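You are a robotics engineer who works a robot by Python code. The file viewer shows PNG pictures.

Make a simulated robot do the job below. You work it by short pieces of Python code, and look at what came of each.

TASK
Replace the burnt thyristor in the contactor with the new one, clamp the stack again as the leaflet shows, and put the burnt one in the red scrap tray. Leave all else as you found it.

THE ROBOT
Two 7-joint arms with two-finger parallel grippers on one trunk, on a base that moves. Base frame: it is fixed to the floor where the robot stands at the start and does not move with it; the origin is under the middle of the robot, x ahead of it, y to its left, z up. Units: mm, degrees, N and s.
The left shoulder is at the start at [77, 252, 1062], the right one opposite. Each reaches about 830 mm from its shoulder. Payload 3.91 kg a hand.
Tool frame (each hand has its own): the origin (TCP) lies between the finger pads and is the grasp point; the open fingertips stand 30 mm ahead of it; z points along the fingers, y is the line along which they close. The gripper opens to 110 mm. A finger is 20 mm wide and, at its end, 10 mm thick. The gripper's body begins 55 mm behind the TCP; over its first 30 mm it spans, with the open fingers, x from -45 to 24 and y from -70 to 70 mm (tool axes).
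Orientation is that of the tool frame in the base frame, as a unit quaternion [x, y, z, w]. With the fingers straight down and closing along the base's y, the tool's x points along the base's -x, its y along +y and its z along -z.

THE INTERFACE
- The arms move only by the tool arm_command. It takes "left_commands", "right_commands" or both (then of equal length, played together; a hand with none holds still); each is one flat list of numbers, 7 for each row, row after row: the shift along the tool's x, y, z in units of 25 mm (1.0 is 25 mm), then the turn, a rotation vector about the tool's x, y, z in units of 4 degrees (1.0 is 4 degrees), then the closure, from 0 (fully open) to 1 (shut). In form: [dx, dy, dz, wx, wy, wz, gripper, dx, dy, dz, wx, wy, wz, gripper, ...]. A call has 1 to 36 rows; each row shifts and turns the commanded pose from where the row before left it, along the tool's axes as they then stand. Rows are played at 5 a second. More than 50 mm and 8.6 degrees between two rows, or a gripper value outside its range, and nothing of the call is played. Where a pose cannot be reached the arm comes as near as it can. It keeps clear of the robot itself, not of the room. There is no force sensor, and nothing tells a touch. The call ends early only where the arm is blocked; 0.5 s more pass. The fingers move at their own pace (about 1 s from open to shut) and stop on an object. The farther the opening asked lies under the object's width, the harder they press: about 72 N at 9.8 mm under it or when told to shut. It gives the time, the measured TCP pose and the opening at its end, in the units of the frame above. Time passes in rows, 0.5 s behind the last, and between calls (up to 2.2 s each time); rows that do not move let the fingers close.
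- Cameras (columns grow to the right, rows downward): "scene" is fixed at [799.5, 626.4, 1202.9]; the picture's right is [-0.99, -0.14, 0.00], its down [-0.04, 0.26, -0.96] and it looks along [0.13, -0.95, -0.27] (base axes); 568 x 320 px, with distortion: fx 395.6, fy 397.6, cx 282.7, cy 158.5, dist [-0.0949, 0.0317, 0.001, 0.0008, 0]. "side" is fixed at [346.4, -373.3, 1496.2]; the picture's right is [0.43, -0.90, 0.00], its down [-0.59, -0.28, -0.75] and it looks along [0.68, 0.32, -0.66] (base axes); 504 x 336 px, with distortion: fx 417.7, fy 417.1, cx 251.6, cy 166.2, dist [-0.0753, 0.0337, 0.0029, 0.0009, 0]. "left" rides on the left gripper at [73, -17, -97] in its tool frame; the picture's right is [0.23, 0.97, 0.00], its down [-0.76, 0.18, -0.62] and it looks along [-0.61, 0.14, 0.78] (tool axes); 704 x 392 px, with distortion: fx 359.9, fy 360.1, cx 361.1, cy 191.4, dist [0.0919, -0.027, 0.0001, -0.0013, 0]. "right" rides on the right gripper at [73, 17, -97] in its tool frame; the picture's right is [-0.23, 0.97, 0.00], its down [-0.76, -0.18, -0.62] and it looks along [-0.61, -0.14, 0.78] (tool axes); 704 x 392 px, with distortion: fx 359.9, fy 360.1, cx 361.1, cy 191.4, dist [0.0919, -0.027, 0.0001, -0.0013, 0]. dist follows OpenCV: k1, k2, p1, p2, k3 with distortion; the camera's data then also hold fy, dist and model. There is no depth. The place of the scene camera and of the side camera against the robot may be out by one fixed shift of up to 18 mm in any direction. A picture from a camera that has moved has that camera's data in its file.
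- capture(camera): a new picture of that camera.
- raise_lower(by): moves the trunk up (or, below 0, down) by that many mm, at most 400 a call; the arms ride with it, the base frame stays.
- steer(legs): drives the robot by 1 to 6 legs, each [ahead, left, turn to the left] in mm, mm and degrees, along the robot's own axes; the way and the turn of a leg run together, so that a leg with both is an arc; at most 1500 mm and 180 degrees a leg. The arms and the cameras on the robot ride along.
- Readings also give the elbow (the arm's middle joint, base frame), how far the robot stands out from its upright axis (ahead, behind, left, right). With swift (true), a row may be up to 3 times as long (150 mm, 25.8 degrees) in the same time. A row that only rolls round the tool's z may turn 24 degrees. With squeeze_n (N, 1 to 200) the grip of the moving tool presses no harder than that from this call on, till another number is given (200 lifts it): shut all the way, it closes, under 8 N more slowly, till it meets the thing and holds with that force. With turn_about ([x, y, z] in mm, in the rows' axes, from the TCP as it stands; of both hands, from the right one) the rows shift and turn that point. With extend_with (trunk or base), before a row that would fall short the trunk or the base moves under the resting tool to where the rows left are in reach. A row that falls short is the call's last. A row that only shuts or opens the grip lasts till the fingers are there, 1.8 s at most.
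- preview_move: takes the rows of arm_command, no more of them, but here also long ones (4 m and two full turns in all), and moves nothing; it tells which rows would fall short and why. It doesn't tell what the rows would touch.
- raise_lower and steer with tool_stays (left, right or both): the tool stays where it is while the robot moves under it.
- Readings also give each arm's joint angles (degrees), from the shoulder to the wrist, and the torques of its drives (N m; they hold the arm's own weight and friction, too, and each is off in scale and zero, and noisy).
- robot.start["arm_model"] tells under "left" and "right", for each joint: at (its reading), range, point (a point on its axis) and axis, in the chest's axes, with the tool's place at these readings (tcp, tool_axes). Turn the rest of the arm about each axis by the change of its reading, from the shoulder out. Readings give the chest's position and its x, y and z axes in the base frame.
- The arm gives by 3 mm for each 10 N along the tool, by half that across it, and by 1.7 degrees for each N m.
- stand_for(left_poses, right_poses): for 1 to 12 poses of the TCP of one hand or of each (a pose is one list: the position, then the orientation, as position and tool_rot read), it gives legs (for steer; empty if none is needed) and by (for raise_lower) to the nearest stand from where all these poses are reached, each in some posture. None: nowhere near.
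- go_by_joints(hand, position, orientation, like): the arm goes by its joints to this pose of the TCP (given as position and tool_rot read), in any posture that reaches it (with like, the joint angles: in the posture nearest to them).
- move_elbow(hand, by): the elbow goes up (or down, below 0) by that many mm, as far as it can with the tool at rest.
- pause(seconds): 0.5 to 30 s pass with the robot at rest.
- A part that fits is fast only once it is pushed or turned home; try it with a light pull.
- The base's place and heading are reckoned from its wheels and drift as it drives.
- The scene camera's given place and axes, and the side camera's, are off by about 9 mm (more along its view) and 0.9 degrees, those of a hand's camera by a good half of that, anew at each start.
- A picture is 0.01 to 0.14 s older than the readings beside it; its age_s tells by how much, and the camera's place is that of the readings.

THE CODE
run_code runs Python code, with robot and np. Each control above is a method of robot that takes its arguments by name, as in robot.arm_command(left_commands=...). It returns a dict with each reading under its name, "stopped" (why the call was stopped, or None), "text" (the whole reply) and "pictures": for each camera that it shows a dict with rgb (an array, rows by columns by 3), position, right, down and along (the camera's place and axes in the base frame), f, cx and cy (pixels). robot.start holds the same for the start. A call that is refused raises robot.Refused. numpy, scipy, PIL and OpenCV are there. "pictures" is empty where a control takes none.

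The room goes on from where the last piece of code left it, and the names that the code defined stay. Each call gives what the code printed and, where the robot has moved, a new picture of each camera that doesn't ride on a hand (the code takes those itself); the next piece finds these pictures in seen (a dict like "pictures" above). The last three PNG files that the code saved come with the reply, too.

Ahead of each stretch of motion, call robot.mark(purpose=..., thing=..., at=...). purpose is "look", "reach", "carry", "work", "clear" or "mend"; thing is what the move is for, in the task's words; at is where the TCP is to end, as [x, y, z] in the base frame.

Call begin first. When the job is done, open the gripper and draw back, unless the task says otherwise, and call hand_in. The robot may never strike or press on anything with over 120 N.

Request:
begin()

```text
The code runs in /workdir/runs/start0.
time_s: 0.0
left_position: [443.4, 219.3, 1030.0]
left_tool_rot: [0.0, 1.0, -0.001, 0.0]
left_finger_gap: 109.9
left_joint angles: [123.9, 45.6, -62.9, 113.9, -76.6, 115.2, -108.5]
left_joint torques: [16.23, -0.36, 7.78, -0.59, 0.07, -0.14, 0.05]
left_elbow: [325.8, 471.2, 1081.7]
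right_position: [344.8, -119.3, 1084.6]
right_tool_rot: [0.0, 1.0, 0.001, 0.0]
right_finger_gap: 109.9
right_joint angles: [132.3, 29.0, -58.3, 121.2, -61.2, 115.2, -78.7]
right_joint torques: [11.22, -0.18, 5.86, -3.0, 0.04, 0.12, -0.01]
right_elbow: [374.0, -393.0, 1131.0]
trunk travel left (down, up): [-325.0, 189.0]
robot x, y, heading: [-0.5, -2.6, -0.1]
stands out: [490.0, 311.0, 546.0, 465.0]
chest position: [60.1, 0.2, 1072.7]
chest axes: [[0.8457, 0.0, -0.5337], [0.0, 1.0, 0.0], [0.5337, 0.0, 0.8457]]
at 0 s; pictures: scene, side
```

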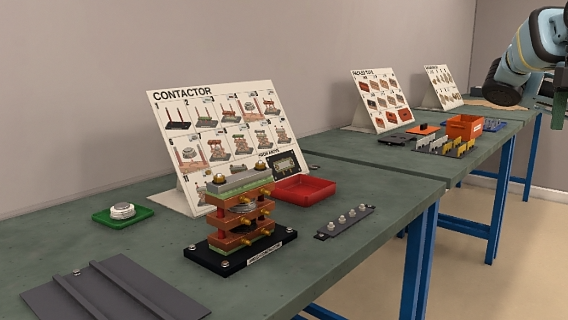

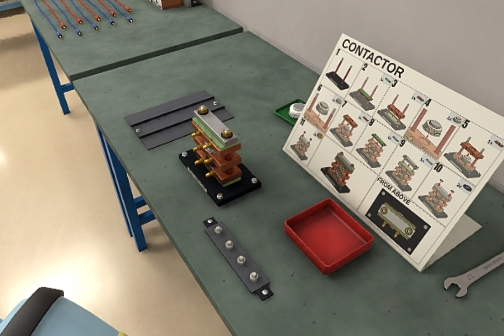

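```python
import numpy as np, cv2
from PIL import Image
print(robot.start.keys())
for k,v in robot.start.items():
    if k!='pictures': print(k, v)
P={}
for c in ['scene','side','left','right']:
    r=robot.capture(camera=c)
    p=r['pictures'][c]; P[c]=p
    print(c,{k:(v if k!='rgb' else v.shape) for k,v in p.items()})
def up(img,s): return cv2.resize(img,None,fx=s,fy=s,interpolation=cv2.INTER_CUBIC)
Image.fromarray(up(P['scene']['rgb'],3)).save('scene.png')
Image.fromarray(up(P['side']['rgb'],3)).save('side.png')
Image.fromarray(np.vstack([P['left']['rgb'],P['right']['rgb']])).save('hands.png')
```

```text
dict_keys(['stopped', 'text', 'time_s', 'left_position', 'left_tool_rot', 'left_finger_gap', 'left_joint angles', 'left_joint torques', 'left_elbow', 'right_position', 'right_tool_rot', 'right_finger_gap', 'right_joint angles', 'right_joint torques', 'right_elbow', 'trunk travel left (down, up)', 'robot x, y, heading', 'stands out', 'chest position', 'chest axes', 'pictures', 'arm_model'])
stopped None
text time_s: 0.0
left_position: [443.4, 219.3, 1030.0]
left_tool_rot: [0.0, 1.0, -0.001, 0.0]
left_finger_gap: 109.9
left_joint angles: [123.9, 45.6, -62.9, 113.9, -76.6, 115.2, -108.5]
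left_joint torques: [16.23, -0.36, 7.78, -0.59, 0.07, -0.14, 0.05]
left_elbow: [325.8, 471.2, 1081.7]
right_position: [344.8, -119.3, 1084.6]
right_tool_rot: [0.0, 1.0, 0.001, 0.0]
right_finger_gap: 109.9
right_joint angles: [132.3, 29.0, -58.3, 121.2, -61.2, 115.2, -78.7]
right_joint torques: [11.22, -0.18, 5.86, -3.0, 0.04, 0.12, -0.01]
right_elbow: [374.0, -393.0, 1131.0]
trunk travel left (down, up): [-325.0, 189.0]
robot x, y, heading: [-0.5, -2.6, -0.1]
stands out: [490.0, 311.0, 546.0, 465.0]
chest position: [60.1, 0.2, 1072.7]
chest axes: [[0.8457, 0.0, -0.5337], [0.0, 1.0, 0.0], [0.5337, 0.0, 0.8457]]
time_s 0.0
left_position [443.4, 219.3, 1030.0]
left_tool_rot [0.0, 1.0, -0.001, 0.0]
left_finger_gap 109.9
left_joint angles [123.9, 45.6, -62.9, 113.9, -76.6, 115.2, -108.5]
left_joint torques [16.23, -0.36, 7.78, -0.59, 0.07, -0.14, 0.05]
left_elbow [325.8, 471.2, 1081.7]
right_position [344.8, -119.3, 1084.6]
right_tool_rot [0.0, 1.0, 0.001, 0.0]
right_finger_gap 109.9
right_joint angles [132.3, 29.0, -58.3, 121.2, -61.2, 115.2, -78.7]
right_joint torques [11.22, -0.18, 5.86, -3.0, 0.04, 0.12, -0.01]
right_elbow [374.0, -393.0, 1131.0]
trunk travel left (down, up) [-325.0, 189.0]
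robot x, y, heading [-0.5, -2.6, -0.1]
stands out [490.0, 311.0, 546.0, 465.0]
chest position [60.1, 0.2, 1072.7]
chest axes [[0.8457, 0.0, -0.5337], [0.0, 1.0, 0.0], [0.5337, 0.0, 0.8457]]
arm_model {'left': {'at': [123.88, 45.63, -62.86, 113.87, -76.63, 115.16, -108.47], 'range': [[-66.0, 170.0], [-23.0, 147.0], [-147.0, 147.0], [2.0, 144.0], [-164.0, 164.0], [-115.0, 115.0], [-172.0, 172.0]], 'point': [[20.0, 182.0, 0.0], [20.0, 252.0, 0.0], [78.0, 323.4, 38.9], [221.4, 471.2, 151.7], [242.2, 398.9, 221.7], [245.4, 219.6, 328.9], [274.8, 219.6, 282.4]], 'axis': [[0.0, -1.0, 0.0], [-0.5575, 0.0, 0.8302], [-0.5805, -0.7149, -0.3898], [0.7668, -0.319, -0.557], [-0.0155, 0.8583, -0.5129], [0.8016, 0.3173, 0.5067], [-0.5344, 0.0001, 0.8452]], 'slides': [False, False, False, False, False, False, False], 'tcp': [347.0, 219.6, 168.3], 'tool_axes': [[-0.8452, -0.0005, -0.5344], [-0.0004, 1.0, -0.0004], [0.5344, -0.0001, -0.8452]]}, 'right': {'at': [132.34, 28.97, -58.33, 121.19, -61.22, 115.16, -78.68], 'range': [[-66.0, 170.0], [-23.0, 147.0], [-147.0, 147.0], [2.0, 144.0], [-164.0, 164.0], [-115.0, 115.0], [-172.0, 172.0]], 'point': [[20.0, -182.0, 0.0], [20.0, -252.0, 0.0], [84.6, -300.4, 58.8], [233.7, -390.9, 216.1], [212.5, -304.5, 267.5], [133.8, -119.0, 322.8], [163.2, -119.0, 276.3]], 'axis': [[0.0, -1.0, 0.0], [0.6736, 0.0, -0.7391], [0.6466, -0.4844, 0.5893], [-0.7612, -0.4594, 0.4577], [-0.3767, 0.8878, 0.2644], [-0.8291, -0.1959, -0.5237], [0.5341, -0.0005, -0.8454]], 'slides': [False, False, False, False, False, False, False], 'tcp': [235.3, -119.1, 162.1], 'tool_axes': [[-0.8454, 0.0005, -0.5341], [0.0006, 1.0, -0.0002], [0.5341, -0.0005, -0.8454]]}}
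scene {'position': array([ 799.5,  626.4, 1202.9]), 'right': array([-0.9904, -0.1385,  0.    ]), 'down': array([-0.037 ,  0.2646, -0.9636]), 'along': array([ 0.1334, -0.9544, -0.2672]), 'f': 395.6, 'cx': 282.7, 'cy': 158.5, 'fy': 397.6, 'dist': array([-0.0949,  0.0317,  0.001 ,  0.0008,  0.    ]), 'model': 'radial', 'age_s': 0.055, 'rgb': (320, 568, 3)}
side {'position': array([ 346.4, -373.3, 1496.2]), 'right': array([ 0.4316, -0.9021,  0.    ]), 'down': array([-0.5943, -0.2843, -0.7523]), 'along': array([ 0.6787,  0.3247, -0.6588]), 'f': 417.7, 'cx': 251.6, 'cy': 166.2, 'fy': 417.1, 'dist': array([-0.0753,  0.0337,  0.0029,  0.0009,  0.    ]), 'model': 'radial', 'age_s': 0.099, 'rgb': (336, 504, 3)}
left {'position': array([ 369.2,  203.6, 1127.4]), 'right': array([-2.282e-01,  9.736e-01,  4.000e-04]), 'down': array([0.7608, 0.1781, 0.6241]), 'along': array([ 0.6076,  0.1427, -0.7813]), 'f': 359.9, 'cx': 361.1, 'cy': 191.4, 'fy': 360.1, 'dist': array([ 0.0919, -0.027 ,  0.0001, -0.0013,  0.    ]), 'model': 'radial', 'age_s': 0.026, 'rgb': (392, 704, 3)}
right {'position': array([ 274.4, -101.6, 1182.3]), 'right': array([ 2.295e-01,  9.733e-01, -8.000e-04]), 'down': array([ 0.7612, -0.1789,  0.6234]), 'along': array([ 0.6066, -0.1436, -0.7819]), 'f': 359.9, 'cx': 361.1, 'cy': 191.4, 'fy': 360.1, 'dist': array([ 0.0919, -0.027 ,  0.0001, -0.0013,  0.    ]), 'model': 'radial', 'age_s': 0.038, 'rgb': (392, 704, 3)}
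at 0 s; pictures: scene.png, side.png, hands.png
```

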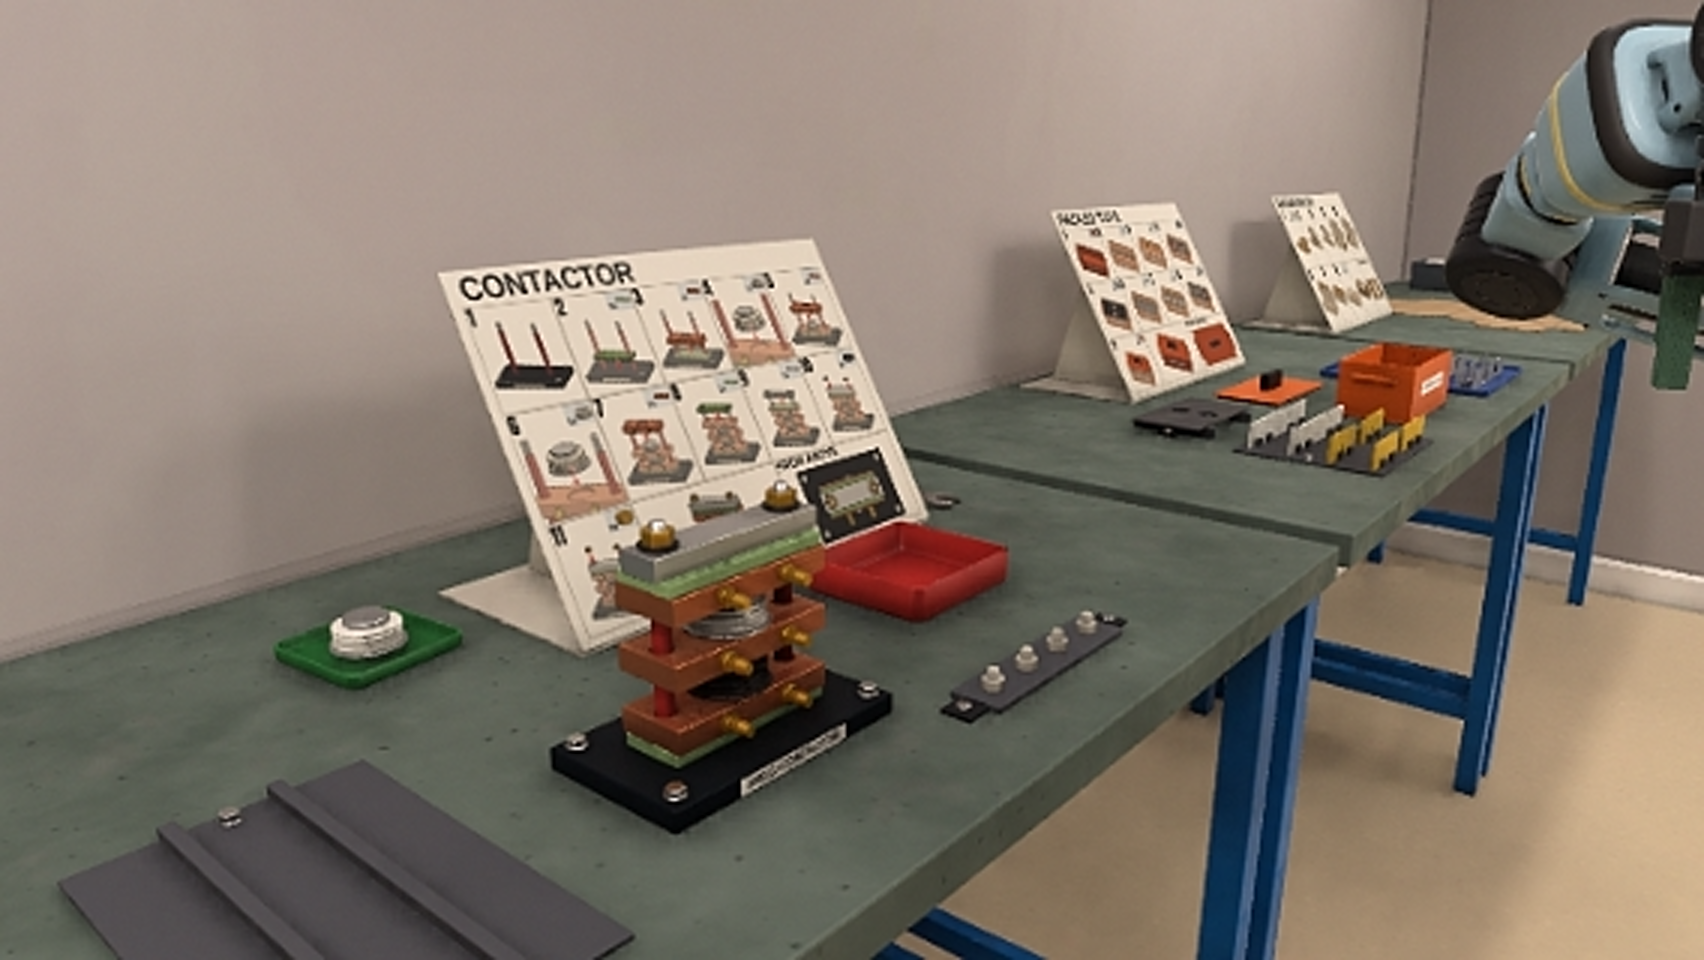

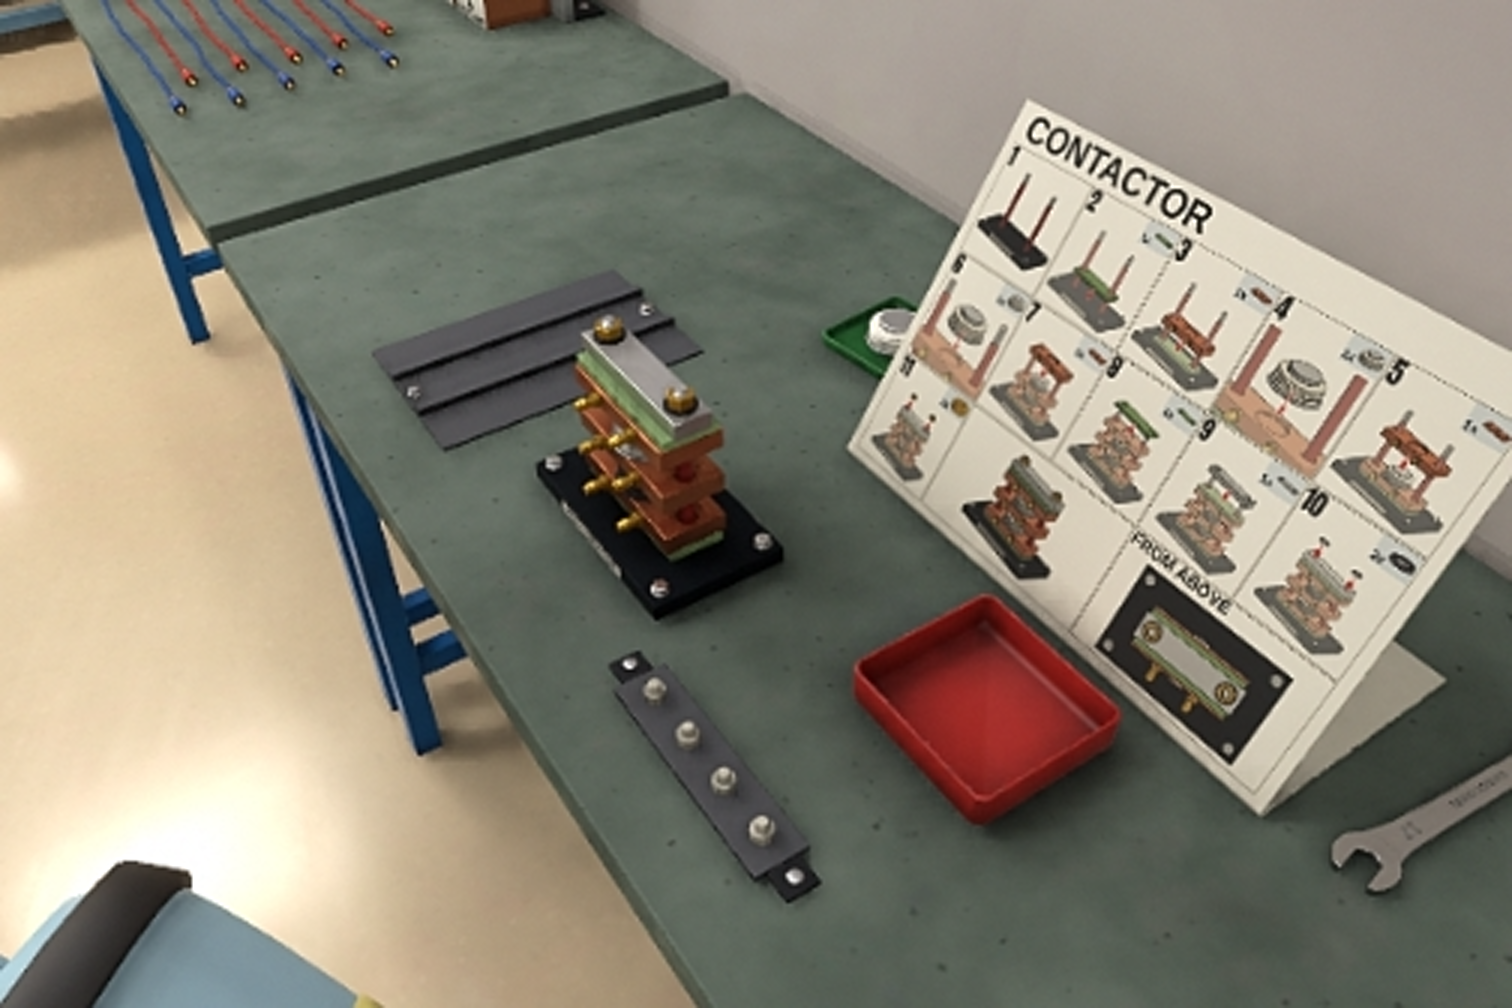

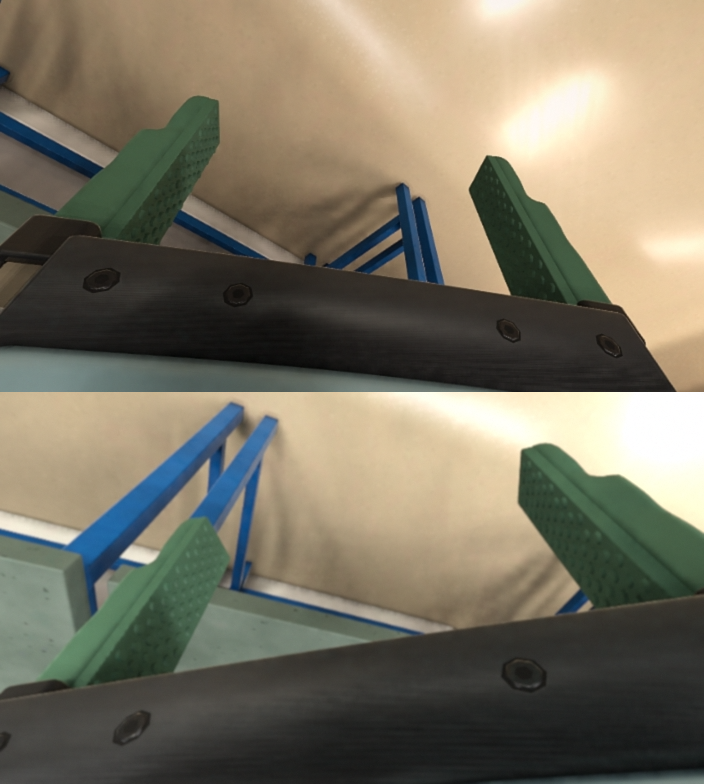

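```python
from scipy.spatial.transform import Rotation as R
from scipy.optimize import least_squares
def camK(p): return np.array([[p['f'],0,p['cx']],[0,p.get('fy',p['f']),p['cy']],[0,0,1.]])
def camR(p): return np.array([p['right'],p['down'],p['along']],float)
def ray(p,uv):
    n=cv2.undistortPoints(np.array([[uv]],float),camK(p),np.array(p['dist'],float))[0,0]
    d=camR(p).T@np.array([n[0],n[1],1.]); return np.array(p['position'],float), d/np.linalg.norm(d)
def proj(p,X):
    X=np.atleast_2d(np.array(X,float)); Xc=(X-p['position'])@camR(p).T
    uv,_=cv2.projectPoints(Xc,np.zeros(3),np.zeros(3),camK(p),np.array(p['dist'],float)); return uv[:,0]
def tri(obs):
    A=np.zeros((3,3));b=np.zeros(3);rs=[]
    for p,uv in obs:
        o,d=ray(p,uv);M=np.eye(3)-np.outer(d,d);A+=M;b+=M@o;rs.append((o,M))
    X=np.linalg.solve(A,b); return X,[float(np.linalg.norm(M@(X-o))) for o,M in rs]
def onz(p,uv,z):
    o,d=ray(p,uv); return o+d*(z-o[2])/d[2]
def u3(x,y,s=3): return ((x+.5)/s-.5,(y+.5)/s-.5)
sc,sd=P['scene'],P['side']
pts={'nutL':((657,525),(608,323)),'nutR':((781,487),(681,394)),
'boltFL':((675,791),(553,463)),'boltFR':((868,688),(659,588)),
'pin1':((993,671),(654,683)),'pin2':((1026,651),(687,728)),'pin3':((1057,632),(723,773)),'pin4':((1087,615),(762,823)),
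'rackb1':((964,706),(629,663)),'rackb2':((1109,618),(794,876)),
'new':((366,616),(893,318)),'platebolt':((230,817),(646,310)),
'leafTL':((440,272),(1027,100)),'leafBL':((583,655),(848,447)),'leafBR':((930,516),(1262,813)),
'platec':((364,760),(704,351)),'platec2':((634,937),(446,449)),'platec3':((59,884),(616,270))}
for k,(a,b) in pts.items():
    X,e=tri([(sc,u3(*a)),(sd,u3(*b))]); print(k,X.round(1),np.round(e,1))
def crop(img,x0,y0,x1,y1,s): return cv2.resize(img[y0:y1,x0:x1],None,fx=s,fy=s,interpolation=cv2.INTER_LANCZOS4)
Image.fromarray(crop(sd['rgb'],275,25,504,280,6)).save('a.png')
Image.fromarray(crop(sc['rgb'],175,150,305,285,9)).save('b.png')
Image.fromarray(crop(sd['rgb'],170,95,275,215,10)).save('c.png')
```

```text
nutL [ 981.8   46.3 1007.4] [3.2 3.2]
nutR [ 931.3  -40.  1005.7] [3.5 3.5]
boltFL [962.3  94.6 877. ] [5. 5.]
boltFR [878.2 -46.4 875.6] [4.5 4.5]
pin1 [801.2 -85.2 874.6] [4.3 4.3]
pin2 [ 779.3 -121.4  873.7] [4.9 4.9]
pin3 [ 757.7 -157.3  873.8] [4.6 4.6]
pin4 [ 735.3 -193.9  873.4] [4.1 4.1]
rackb1 [818.1 -56.1 862.7] [4.5 4.5]
rackb2 [ 717.4 -222.3  861. ] [3.3 3.3]
new [1239.6  -79.7  892. ] [0.5 0.5]
platebolt [1193.1  143.6  869.1] [2.6 2.6]
leafTL [1211.1 -177.  1121.4] [2.7 2.7]
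leafBL [1088.7 -100.6  863.4] [0.1 0.1]
leafBR [ 872.8 -460.3  862.4] [0.3 0.3]
platec [1160.3   66.6  864.8] [1.6 1.6]
platec2 [954.1 194.5 861.9] [4.5 4.5]
platec3 [1245.2  207.3  865.8] [1.1 1.1]
at 0 s; pictures: a.png, b.png, c.png
```

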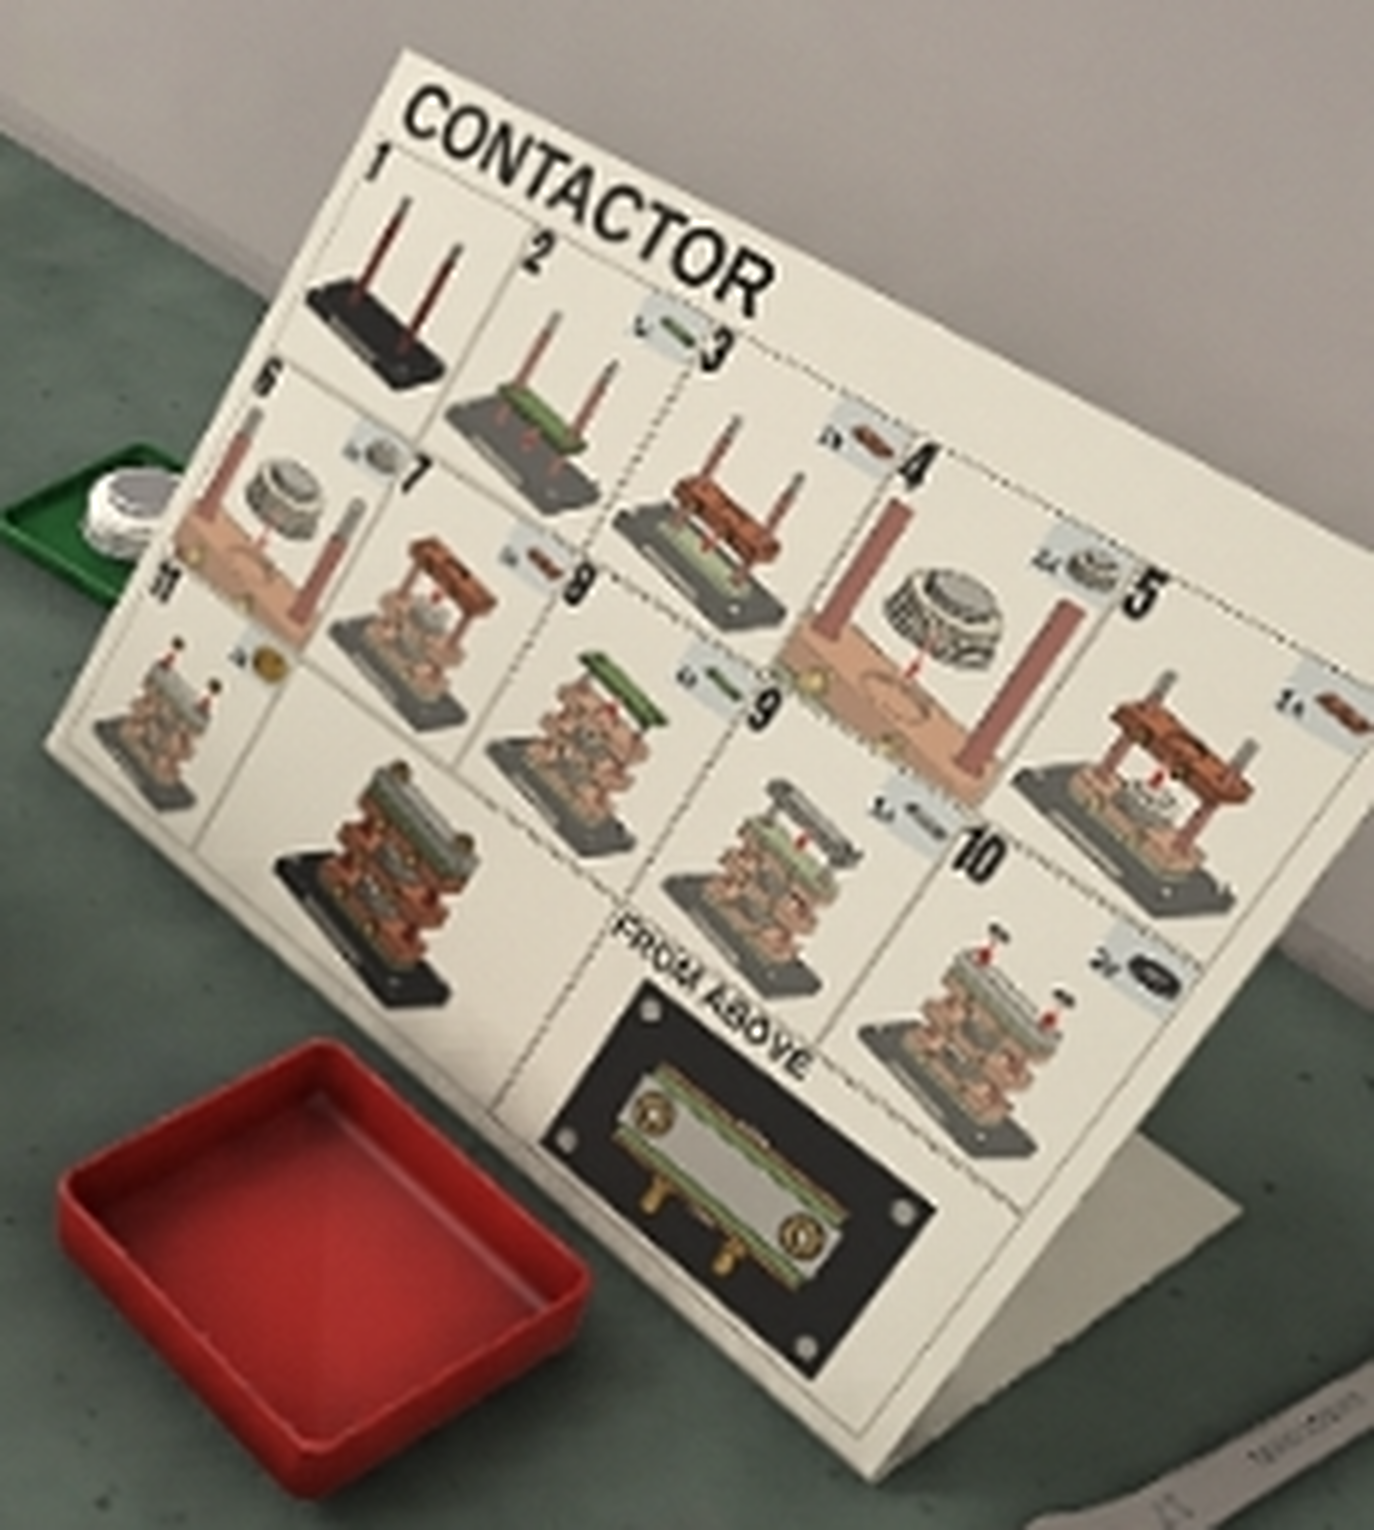

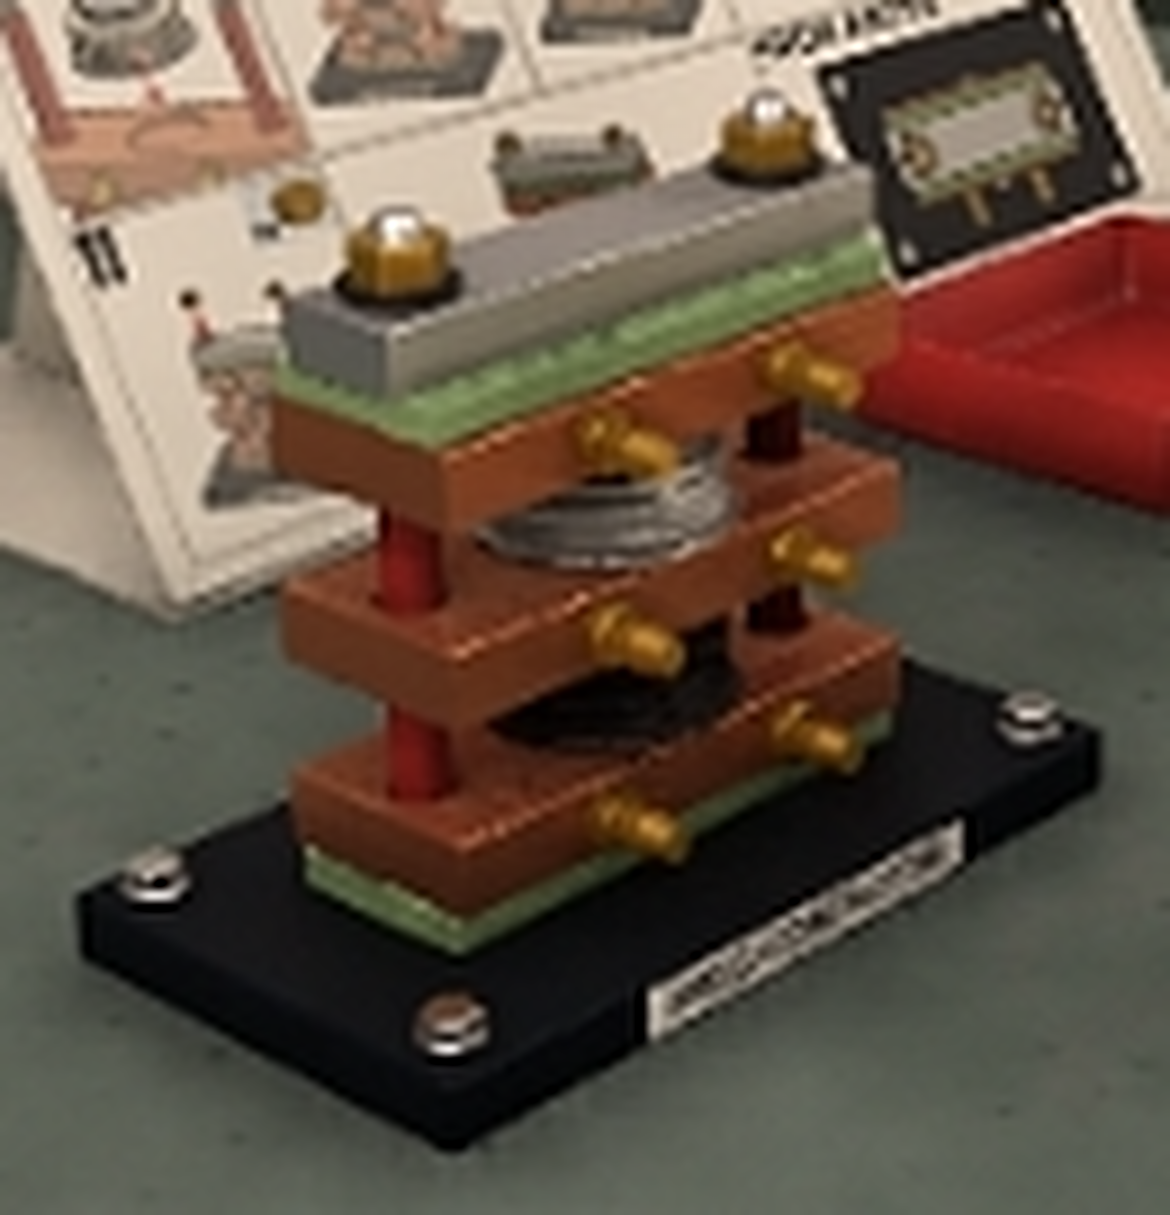

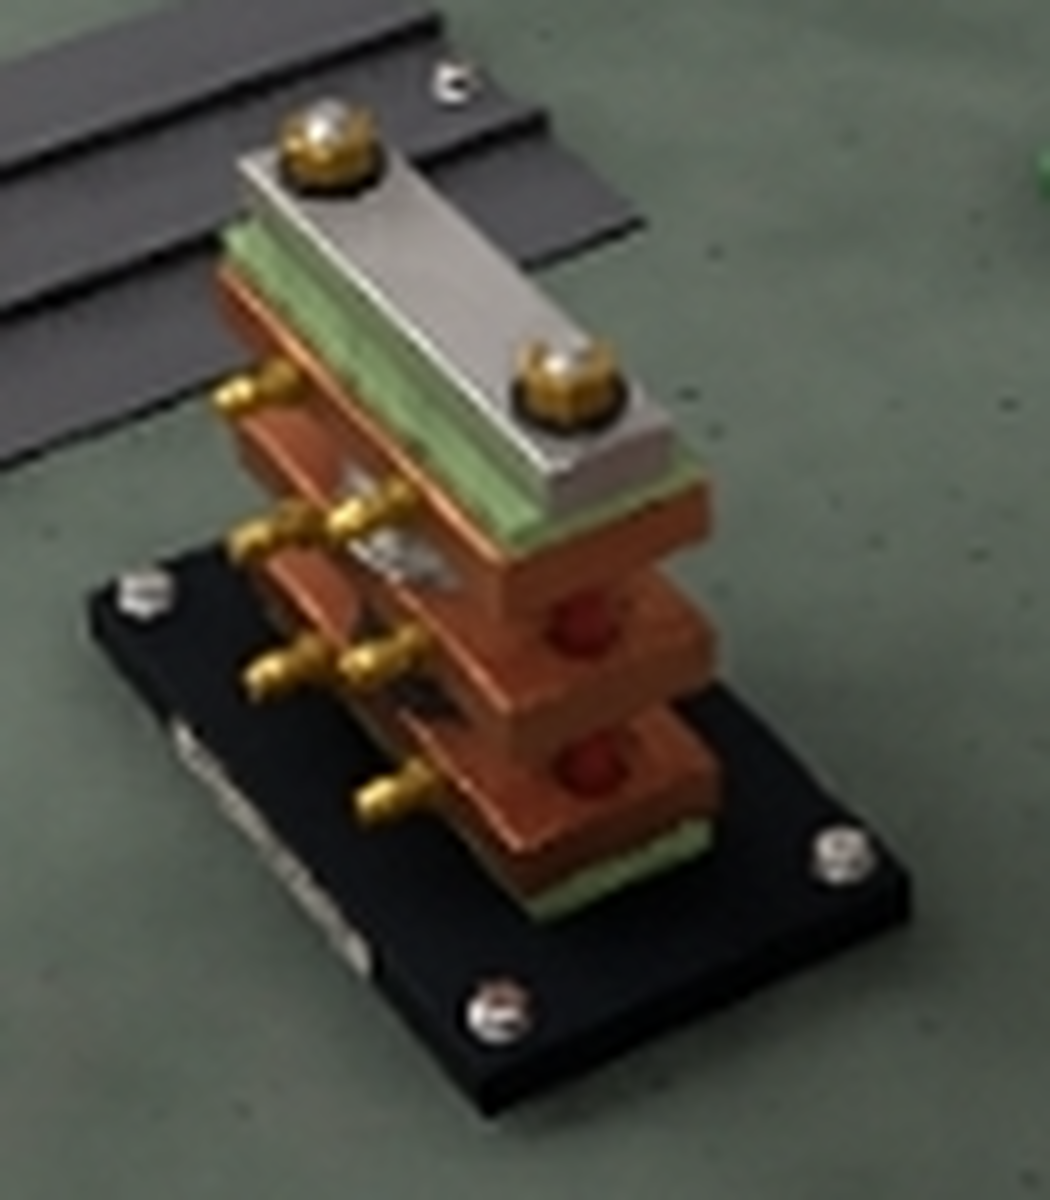

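```python
th=np.radians(-31.0)
U=np.array([np.cos(th),np.sin(th),0]);V=np.array([-np.sin(th),np.cos(th),0]);Z=np.array([0,0,1.])
C0=np.array([956.5,3.,0])
def tob(X): d=np.array(X)-C0; return np.array([d@U,d@V,d[2]])
def frb(u,v,z): return C0+u*U+v*V+z*Z
for nm,uv in {'edge1':(218,243),'edge2':(700,1000),'edge3':(450,600),'back':(742,94),'wrench':(1370,860),'wrench2':(1510,775)}.items():
    print(nm,tob(onz(sd,u3(*uv),860)).round())
for nm,uv in {'edge1':(1338,547),'edge2':(800,950)}.items():
    print(nm,tob(onz(sc,u3(*uv),860)).round())
for k,(a,b) in {'trayFL':((920,592),(855,672)),'trayFR':((1007,545),(981,803)),'trayBR':((906,522),(1119,711))}.items():
    X,e=tri([(sc,u3(*a)),(sd,u3(*b))]); print(k,tob(X).round(1),np.round(e,1))
for k,(a,b) in pts.items():
    X,e=tri([(sc,u3(*a)),(sd,u3(*b))]); print(k,tob(X).round(1))
for k,(a,b) in {'rib1':((280,785),(672,320)),'rib2':((170,826),(638,290))}.items():
    X,e=tri([(sc,u3(*a)),(sd,u3(*b))]); print(k,tob(X).round(1),np.round(e,1))
def Rdown(yaw):  # yaw 0: tool x along -base x
    return R.from_euler('z',yaw,degrees=True)*R.from_quat([0,1,0,0])
def pose(p,r): return list(map(float,p))+list(map(float,r.as_quat()))
L=[pose(frb(0,0,1080),Rdown(-31-90)),pose(frb(0,0,930),Rdown(-31-90)),pose(frb(-80,240,900),Rdown(-31-90)),pose(frb(120,240,900),Rdown(-31-90)),pose(frb(286,75,900),Rdown(-31-45)),pose(frb(286,75,1000),Rdown(-31-45))]
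Rr=[pose(frb(0,0,1080),Rdown(-31+90)),pose(frb(0,50,1030),Rdown(-31)),pose(frb(-88,-155,900),Rdown(-31)),pose(frb(-88,-283,900),Rdown(-31)),pose(frb(70,-230,920),Rdown(-31))]
r=robot.stand_for(left_poses=L,right_poses=Rr); print(r['text'] if r else r)
print([m for m in dir(robot) if not m.startswith('_')])
```

```text
edge1 [-170.  612.  860.]
edge2 [-177. -352.  860.]
edge3 [-169.   -1.  860.]
back [479. 619. 860.]
wrench [ 196. -498.  860.]
wrench2 [ 322. -510.  860.]
edge1 [-170. -602.  860.]
edge2 [-157.  119.  860.]
trayFL [  21.5 -225.   882.2] [3.6 3.6]
trayFR [  21.3 -348.5  885.8] [4.3 4.3]
trayBR [ 130.2 -348.5  887.9] [1.6 1.6]
nutL [-6.0000e-01  5.0200e+01  1.0074e+03]
nutR [ 5.0000e-01 -4.9800e+01  1.0057e+03]
boltFL [-42.2  81.5 877. ]
boltFR [-41.7 -82.7 875.6]
pin1 [ -87.7 -155.6  874.6]
pin2 [ -87.8 -197.9  873.7]
pin3 [ -87.8 -239.8  873.8]
pin4 [ -88.2 -282.7  873.4]
rackb1 [ -88.2 -121.9  862.7]
rackb2 [ -88.9 -316.3  861. ]
new [285.3  75.  892. ]
platebolt [130.4 242.4 869.1]
leafTL [ 311.   -23.1 1121.4]
leafBL [166.7 -20.7 863.4]
leafBR [ 166.9 -440.2  862.4]
platec [142.  159.5 864.8]
platec2 [-100.7  162.9  861.9]
platec3 [142.3 323.8 865.8]
rib1 [139.4 210.5 871.3] [2. 2.]
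rib2 [137.6 270.  873.8] [2.4 2.4]
legs: None
by: None
['Refused', 'start']
at 0 s; pictures: scene, side
```

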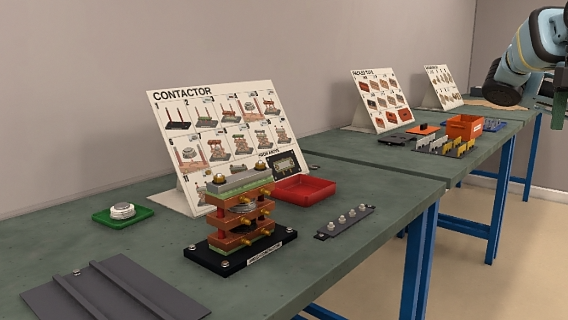

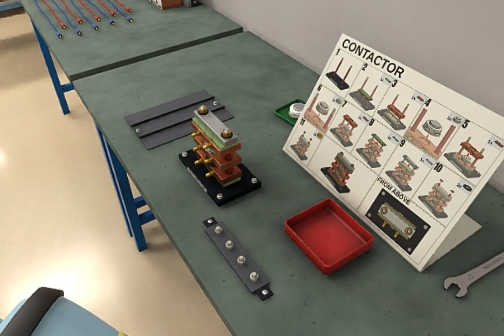

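```python
AM=robot.start['arm_model']
def fk_chest(h,q,pts_out=False):
    m=AM[h]; Rm=np.eye(3); t=np.zeros(3); out=[]
    for i in range(7):
        a=np.array(m['axis'][i]);a=a/np.linalg.norm(a);p=np.array(m['point'][i])
        out.append((Rm@p+t,Rm@a))
        Ri=R.from_rotvec(a*np.radians(q[i]-m['at'][i])).as_matrix()
        t=t+Rm@(p-Ri@p); Rm=Rm@Ri
    T=R.from_matrix(np.array(m['tool_axes']).T).as_matrix()
    pos=Rm@np.array(m['tcp'])+t
    return (pos,Rm@T,out) if pts_out else (pos,Rm@T)
def fk(h,q,ch):
    cp,cR=ch; p,Rm,o=fk_chest(h,q,True); return cp+cR@p,cR@Rm,[(cp+cR@a,cR@b) for a,b in o]
def chest(r): return np.array(r['chest position']),np.array(r['chest axes']).T
s=robot.start
p,Rm,o=fk('left',s['left_joint angles'],chest(s)); print(p,Rm.round(2)); 
for a,b in o: print(a.round(),b.round(2))
for nm,l,rr in [('L',L,None),('R',None,Rr),('L1',L[:1],None),('L2',L[1:2],None),('L4',L[4:5],None),('R1',None,Rr[2:3])]:
    kw={}
    if l: kw['left_poses']=l
    if rr: kw['right_poses']=rr
    try: print(nm,robot.stand_for(**kw)['text'])
    except Exception as e: print(nm,e)
```

```text
[ 443.12374929  219.68371309 1029.73908044] [[-1.  0.  0.]
 [ 0.  1.  0.]
 [-0.  0. -1.]]
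[  77.  182. 1062.] [ 0. -1.  0.]
[  77.  252. 1062.] [-0.03  0.    1.  ]
[ 147.  324. 1064.] [-0.7  -0.71 -0.02]
[ 328.  471. 1083.] [ 0.35 -0.32 -0.88]
[ 383.  399. 1131.] [-0.29  0.86 -0.42]
[ 443.  219. 1220.] [0.95 0.32 0.  ]
[ 443.  220. 1165.] [-0. -0.  1.]
L legs: [[525.0, -75.0, 0.0], [0.0, 0.0, -30.0]]
by: 0.0
R legs: [[450.0, 225.0, 0.0]]
by: 0.0
L1 legs: [[450.0, -75.0, 0.0]]
by: 0.0
L2 legs: [[375.0, -150.0, 0.0]]
by: 0.0
L4 legs: [[600.0, -75.0, 0.0], [0.0, 0.0, -30.0]]
by: 0.0
R1 legs: [[225.0, 75.0, 0.0]]
by: 0.0
at 0 s; pictures: scene, side
```

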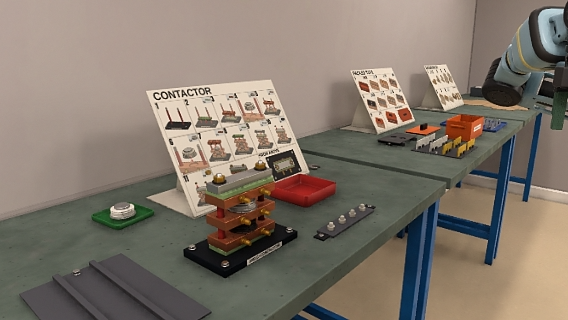

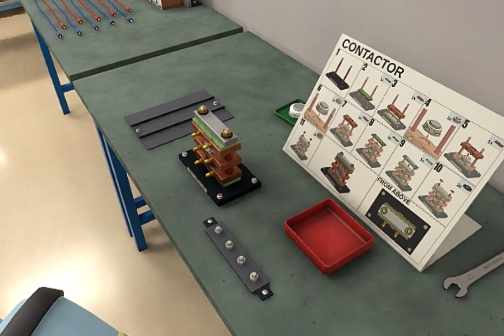

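```python
robot.mark(purpose='reach',thing='contactor',at=[443,219,1180])
r=robot.raise_lower(by=150); print(r['text']); last=r
```

```text
time_s: 2.4
left_position: [444.6, 220.5, 1178.0]
left_tool_rot: [0.0, 1.0, -0.001, 0.0]
left_finger_gap: 109.9
left_joint angles: [107.3, 42.4, -64.0, 105.4, -82.1, 115.3, -115.2]
left_joint torques: [18.42, -0.68, 8.06, -0.46, 0.09, -0.16, 0.07]
left_elbow: [297.1, 458.7, 1233.9]
right_position: [347.8, -118.3, 1232.9]
right_tool_rot: [0.0, 1.0, 0.0, 0.0]
right_finger_gap: 109.9
right_joint angles: [116.2, 29.4, -61.8, 115.0, -66.8, 115.3, -87.0]
right_joint torques: [11.57, 0.73, 6.2, -1.88, -0.04, 0.1, -0.05]
right_elbow: [333.2, -394.2, 1281.1]
trunk travel left (down, up): [-475.0, 39.0]
robot x, y, heading: [-0.4, -2.6, -0.1]
stands out: [493.0, 280.0, 533.0, 465.0]
chest position: [17.4, 0.1, 1224.4]
chest axes: [[0.9576, 0.0, -0.2881], [0.0, 1.0, -0.0001], [0.2881, 0.0001, 0.9576]]
at 2 s; pictures: scene, side
```

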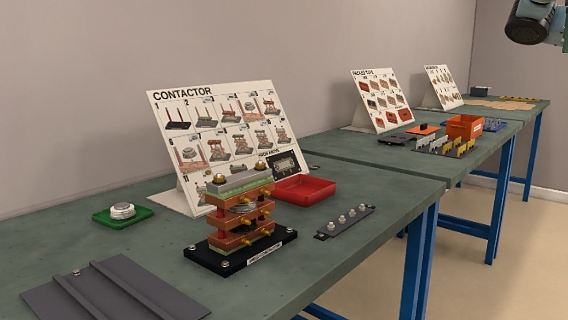

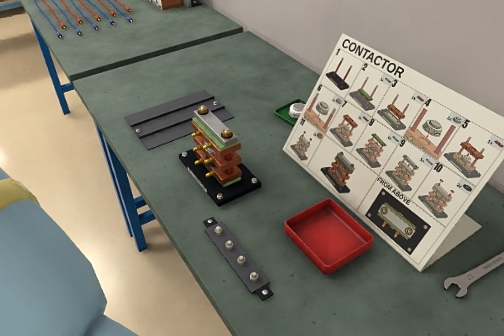

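```python
def ik(h,pos,Rt,ch,q0,wreg=0.02):
    m=AM[h]; lo=np.array([a for a,b in m['range']]);hi=np.array([b for a,b in m['range']])
    q=np.clip(np.array(q0,float),lo+.5,hi-.5); mid=(lo+hi)/2; half=(hi-lo)/2
    for it in range(80):
        p,Rm,o=fk(h,q,ch)
        e=np.r_[pos-p,300*R.from_matrix(Rt@Rm.T).as_rotvec()]
        J=np.array([np.r_[np.cross(b,p-a),300*b] for a,b in o]).T*np.pi/180
        Jp=J.T@np.linalg.inv(J@J.T+0.05*np.eye(6))
        x=(q-mid)/half
        g=-np.sign(x)*np.abs(x)**7*8*(it<60)
        dq=Jp@e+(np.eye(7)-Jp@J)@g
        dq*=min(1,15/max(1e-9,np.abs(dq).max()))
        q=np.clip(q+dq,lo,hi)
    p,Rm,o=fk(h,q,ch)
    err=np.linalg.norm(np.r_[pos-p,300*R.from_matrix(Rt@Rm.T).as_rotvec()])
    return q,err,min((q-lo).min(),(hi-q).min()),o[3][0]
cp0,cR0=chest(last)
def chb(u0,v0): return (np.array([u0,v0,0])+cp0,cR0)
def Rt(yaw,tilt=0): return (Rdown(yaw)*R.from_euler('y',tilt,degrees=True)).as_matrix()
qL=last['left_joint angles'];qR=last['right_joint angles']
tests=[('left',[0,0,1060],-90,0),('left',[0,0,1060],90,0),('left',[0,0,930],-90,0),('left',[0,0,930],90,0),('left',[-80,240,900],-90,0),('left',[-80,240,900],90,0),('left',[120,240,900],-90,0),('left',[120,240,900],90,0),('left',[286,75,900],0,0),('left',[286,75,900],-45,0),('left',[286,75,900],-45,-30),
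('right',[0,50,1030],0,0),('right',[0,-50,1030],0,0),('right',[-88,-155,900],0,0),('right',[-88,-283,900],0,0),('right',[75,-287,920],0,0)]
for u0,v0 in [(-480,0),(-430,0),(-430,-60)]:
    print(u0,v0)
    for h,p,y,t in tests:
        q,e,mg,el=ik(h,np.array(p,float),Rt(y,t),chb(u0,v0),qL if h=='left' else qR)
        print('  ',h,p,y,t,q.round(),round(e,1),round(mg),el.round())
print(Rt(0,-30).round(2))
```

```text
-480 0
   left [0, 0, 1060] -90 0 [ 108.   11.  -86.   86.  -89.   94. -172.] 123.3 0 [-111.  287. 1227.]
   left [0, 0, 1060] 90 0 [116.  11. -97.  85. -80.  85. -16.] 0.0 30 [-115.  286. 1269.]
   left [0, 0, 930] -90 0 [ 105.    9. -105.   83.  -90.   75. -172.] 125.4 0 [-111.  277. 1200.]
   left [0, 0, 930] 90 0 [ 99.  10. -96.  83. -97.  81. -16.] 0.0 33 [-114.  282. 1169.]
   left [-80, 240, 900] -90 0 [ 125.   41. -139.  117.  -94.   52. -172.] 141.4 0 [-187.  457. 1281.]
   left [-80, 240, 900] 90 0 [  87.   54.  -90.  117. -108.   82.  -25.] 0.0 27 [-234.  502. 1144.]
   left [120, 240, 900] -90 0 [  99.   29. -100.   63.  -90.   75. -172.] 329.3 0 [-141.  386. 1171.]
   left [120, 240, 900] 90 0 [ 93.  29. -88.  63. -98.  80. -56.] 0.0 35 [-146.  386. 1147.]
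   left [286, 75, 900] 0 0 [  94.   -6.  -82.   17. -106.   78. -157.] 112.2 15 [-122.  190. 1150.]
   left [286, 75, 900] -45 0 [  95.   -2.  -86.   22.  -99.   76. -167.] 202.7 5 [-119.  208. 1151.]
   left [286, 75, 900] -45 -30 [  91.   -5.  -76.    9.  -88.   51. -172.] 250.6 0 [-124.  194. 1139.]
   right [0, 50, 1030] 0 0 [ 112.    3.  -97.   78.  -83.   85. -106.] 0.0 26 [-111. -237. 1246.]
   right [0, -50, 1030] 0 0 [ 112.   19.  -97.   92.  -85.   84. -108.] 0.0 31 [-121. -333. 1247.]
   right [-88, -155, 900] 0 0 [  92.   40.  -97.  116. -107.   81. -102.] 0.0 28 [-179. -444. 1148.]
   right [-88, -283, 900] 0 0 [  86.   61.  -89.  119. -107.   80. -121.] 0.0 25 [-266. -527. 1152.]
   right [75, -287, 920] 0 0 [  96.   42.  -92.   79.  -96.   80. -142.] 0.0 30 [-180. -451. 1168.]
-430 0
   left [0, 0, 1060] -90 0 [ 107.   14.  -85.   97.  -89.   95. -172.] 74.3 0 [ -63.  301. 1225.]
   left [0, 0, 1060] 90 0 [117.  13. -97.  97. -80.  84.  -7.] 0.0 31 [ -68.  300. 1276.]
   left [0, 0, 930] -90 0 [ 108.   11. -108.   95.  -90.   72. -172.] 73.9 0 [ -61.  287. 1216.]
   left [0, 0, 930] 90 0 [ 99.  13. -98.  95. -98.  81.  -7.] 0.0 34 [ -66.  297. 1171.]
   left [-80, 240, 900] -90 0 [ 133.   37. -147.  127.  -98.   43. -172.] 84.4 0 [-136.  440. 1320.]
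   left [-80, 240, 900] 90 0 [  84.   58.  -90.  127. -111.   82.  -19.] 0.0 17 [-206.  517. 1141.]
   left [120, 240, 900] -90 0 [ 102.   36. -106.   80.  -91.   71. -172.] 278.2 0 [-108.  424. 1188.]
   left [120, 240, 900] 90 0 [  92.   37.  -89.   80. -100.   80.  -46.] 0.0 35 [-118.  428. 1148.]
   left [286, 75, 900] 0 0 [  94.   -6.  -82.   18. -104.   79. -156.] 67.6 16 [ -73.  188. 1150.]
   left [286, 75, 900] -45 0 [  95.   -2.  -91.   25.  -94.   76. -172.] 150.2 0 [ -69.  209. 1153.]
   left [286, 75, 900] -45 -30 [  91.    2.  -81.   24.  -90.   51. -172.] 190.0 0 [ -72.  231. 1131.]
   right [0, 50, 1030] 0 0 [113.   5. -97.  90. -83.  83. -96.] 0.0 28 [ -61. -251. 1253.]
   right [0, -50, 1030] 0 0 [113.  22. -98. 104. -85.  84. -99.] 0.0 31 [ -75. -348. 1252.]
   right [-88, -155, 900] 0 0 [  91.   42.  -98.  126. -110.   82.  -94.] 0.0 18 [-139. -455. 1143.]
   right [-88, -283, 900] 0 0 [  82.   66.  -87.  129. -111.   81. -116.] 0.0 15 [-244. -543. 1150.]
   right [75, -287, 920] 0 0 [  94.   49.  -91.   94.  -99.   80. -134.] 0.0 35 [-157. -482. 1167.]
-430 -60
   left [0, 0, 1060] -90 0 [ 107.   24.  -85.  105.  -89.   95. -172.] 87.8 0 [ -76.  298. 1221.]
   left [0, 0, 1060] 90 0 [117.  23. -97. 105. -81.  85. -10.] 0.0 30 [ -81.  297. 1273.]
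   left [0, 0, 930] -90 0 [ 111.   20. -112.  102.  -91.   69. -172.] 85.1 0 [ -71.  280. 1230.]
   left [0, 0, 930] 90 0 [  99.   23.  -97.  102. -100.   82.   -9.] 0.0 33 [ -79.  294. 1170.]
   left [-80, 240, 900] -90 0 [ 134.   52. -147.  126.  -99.   49. -172.] 152.5 0 [-189.  445. 1295.]
   left [-80, 240, 900] 90 0 [  80.   67.  -84.  127. -110.   81.  -30.] 0.0 17 [-254.  488. 1150.]
   left [120, 240, 900] -90 0 [ 101.   42. -104.   80.  -91.   72. -172.] 315.0 0 [-130.  395. 1187.]
   left [120, 240, 900] 90 0 [  91.   43.  -87.   79. -100.   80.  -53.] 0.0 35 [-139.  397. 1149.]
   left [286, 75, 900] 0 0 [  94.   -1.  -82.   18. -103.   79. -161.] 55.9 11 [ -68.  157. 1150.]
   left [286, 75, 900] -45 0 [  95.   -9.  -85.    2.  -97.   77. -172.] 227.7 0 [ -75.  113. 1156.]
   left [286, 75, 900] -45 -30 [  90.   11.  -80.   32.  -90.   53. -172.] 197.5 0 [ -74.  224. 1127.]
   right [0, 50, 1030] 0 0 [113.  -6. -97.  78. -83.  84. -97.] 0.0 17 [ -66. -250. 1248.]
   right [0, -50, 1030] 0 0 [114.  12. -98.  96. -84.  83. -96.] 0.0 32 [ -63. -350. 1254.]
   right [-88, -155, 900] 0 0 [  94.   31. -101.  121. -109.   81.  -87.] 0.0 23 [-102. -458. 1147.]
   right [-88, -283, 900] 0 0 [  87.   55.  -93.  129. -111.   82. -105.] 0.0 15 [-193. -568. 1144.]
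   right [75, -287, 920] 0 0 [  96.   42.  -93.   94.  -99.   80. -127.] 0.0 35 [-130. -511. 1166.]
[[-0.87  0.    0.5 ]
 [ 0.    1.    0.  ]
 [-0.5   0.   -0.87]]
at 2 s; pictures: none, as the robot has not moved
```

```python
tgt=frb(-425,-30,0)[:2]-np.array(last['robot x, y, heading'][:2])
dth=np.radians(-31+0.1)
c,s_=np.cos(-dth/2),np.sin(-dth/2)
al=np.array([[c,-s_],[s_,c]])@tgt/(np.sin(dth/2)/(dth/2)); print(al)
robot.mark(purpose='reach',thing='contactor',at=[float(x) for x in frb(-77,-148,1233)])
r=robot.steer(legs=[[float(al[0]),float(al[1]),-30.9]]); print(r['text']); last=r
print(tob(r['robot x, y, heading'][:2]+[0]))
def cap(c): return robot.capture(camera=c)['pictures'][c]
A1={c:cap(c) for c in ['left','right']}
Image.fromarray(up(A1['left']['rgb'],2)).save('a.png');Image.fromarray(up(A1['right']['rgb'],2)).save('b.png')
```

```text
[509.49498414 349.56596382]
time_s: 6.4
left_position: [1072.5, 161.9, 1179.3]
left_tool_rot: [0.261, 0.965, -0.001, 0.001]
left_finger_gap: 109.9
left_joint angles: [107.4, 42.4, -63.9, 105.4, -82.1, 115.3, -115.1]
left_joint torques: [17.97, 0.21, 8.64, -0.45, 0.13, -0.11, 0.07]
left_elbow: [1065.9, 440.6, 1235.5]
right_position: [818.7, -82.8, 1234.7]
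right_tool_rot: [0.261, 0.965, 0.0, 0.0]
right_finger_gap: 109.9
right_joint angles: [116.3, 29.4, -61.8, 115.0, -66.8, 115.4, -87.1]
right_joint torques: [12.18, 0.17, 6.3, -2.39, 0.05, 0.16, 0.0]
right_elbow: [667.0, -312.4, 1282.3]
trunk travel left (down, up): [-472.0, 42.0]
robot x, y, heading: [580.6, 193.9, -30.2]
stands out: [493.0, 280.0, 533.0, 466.0]
chest position: [594.0, 188.0, 1223.6]
chest axes: [[0.8269, -0.4829, -0.288], [0.5043, 0.8635, -0.0001], [0.2488, -0.1452, 0.9576]]
[-420.52995683  -29.96957465    0.        ]
at 6 s; pictures: scene, side, a.png, b.png
```

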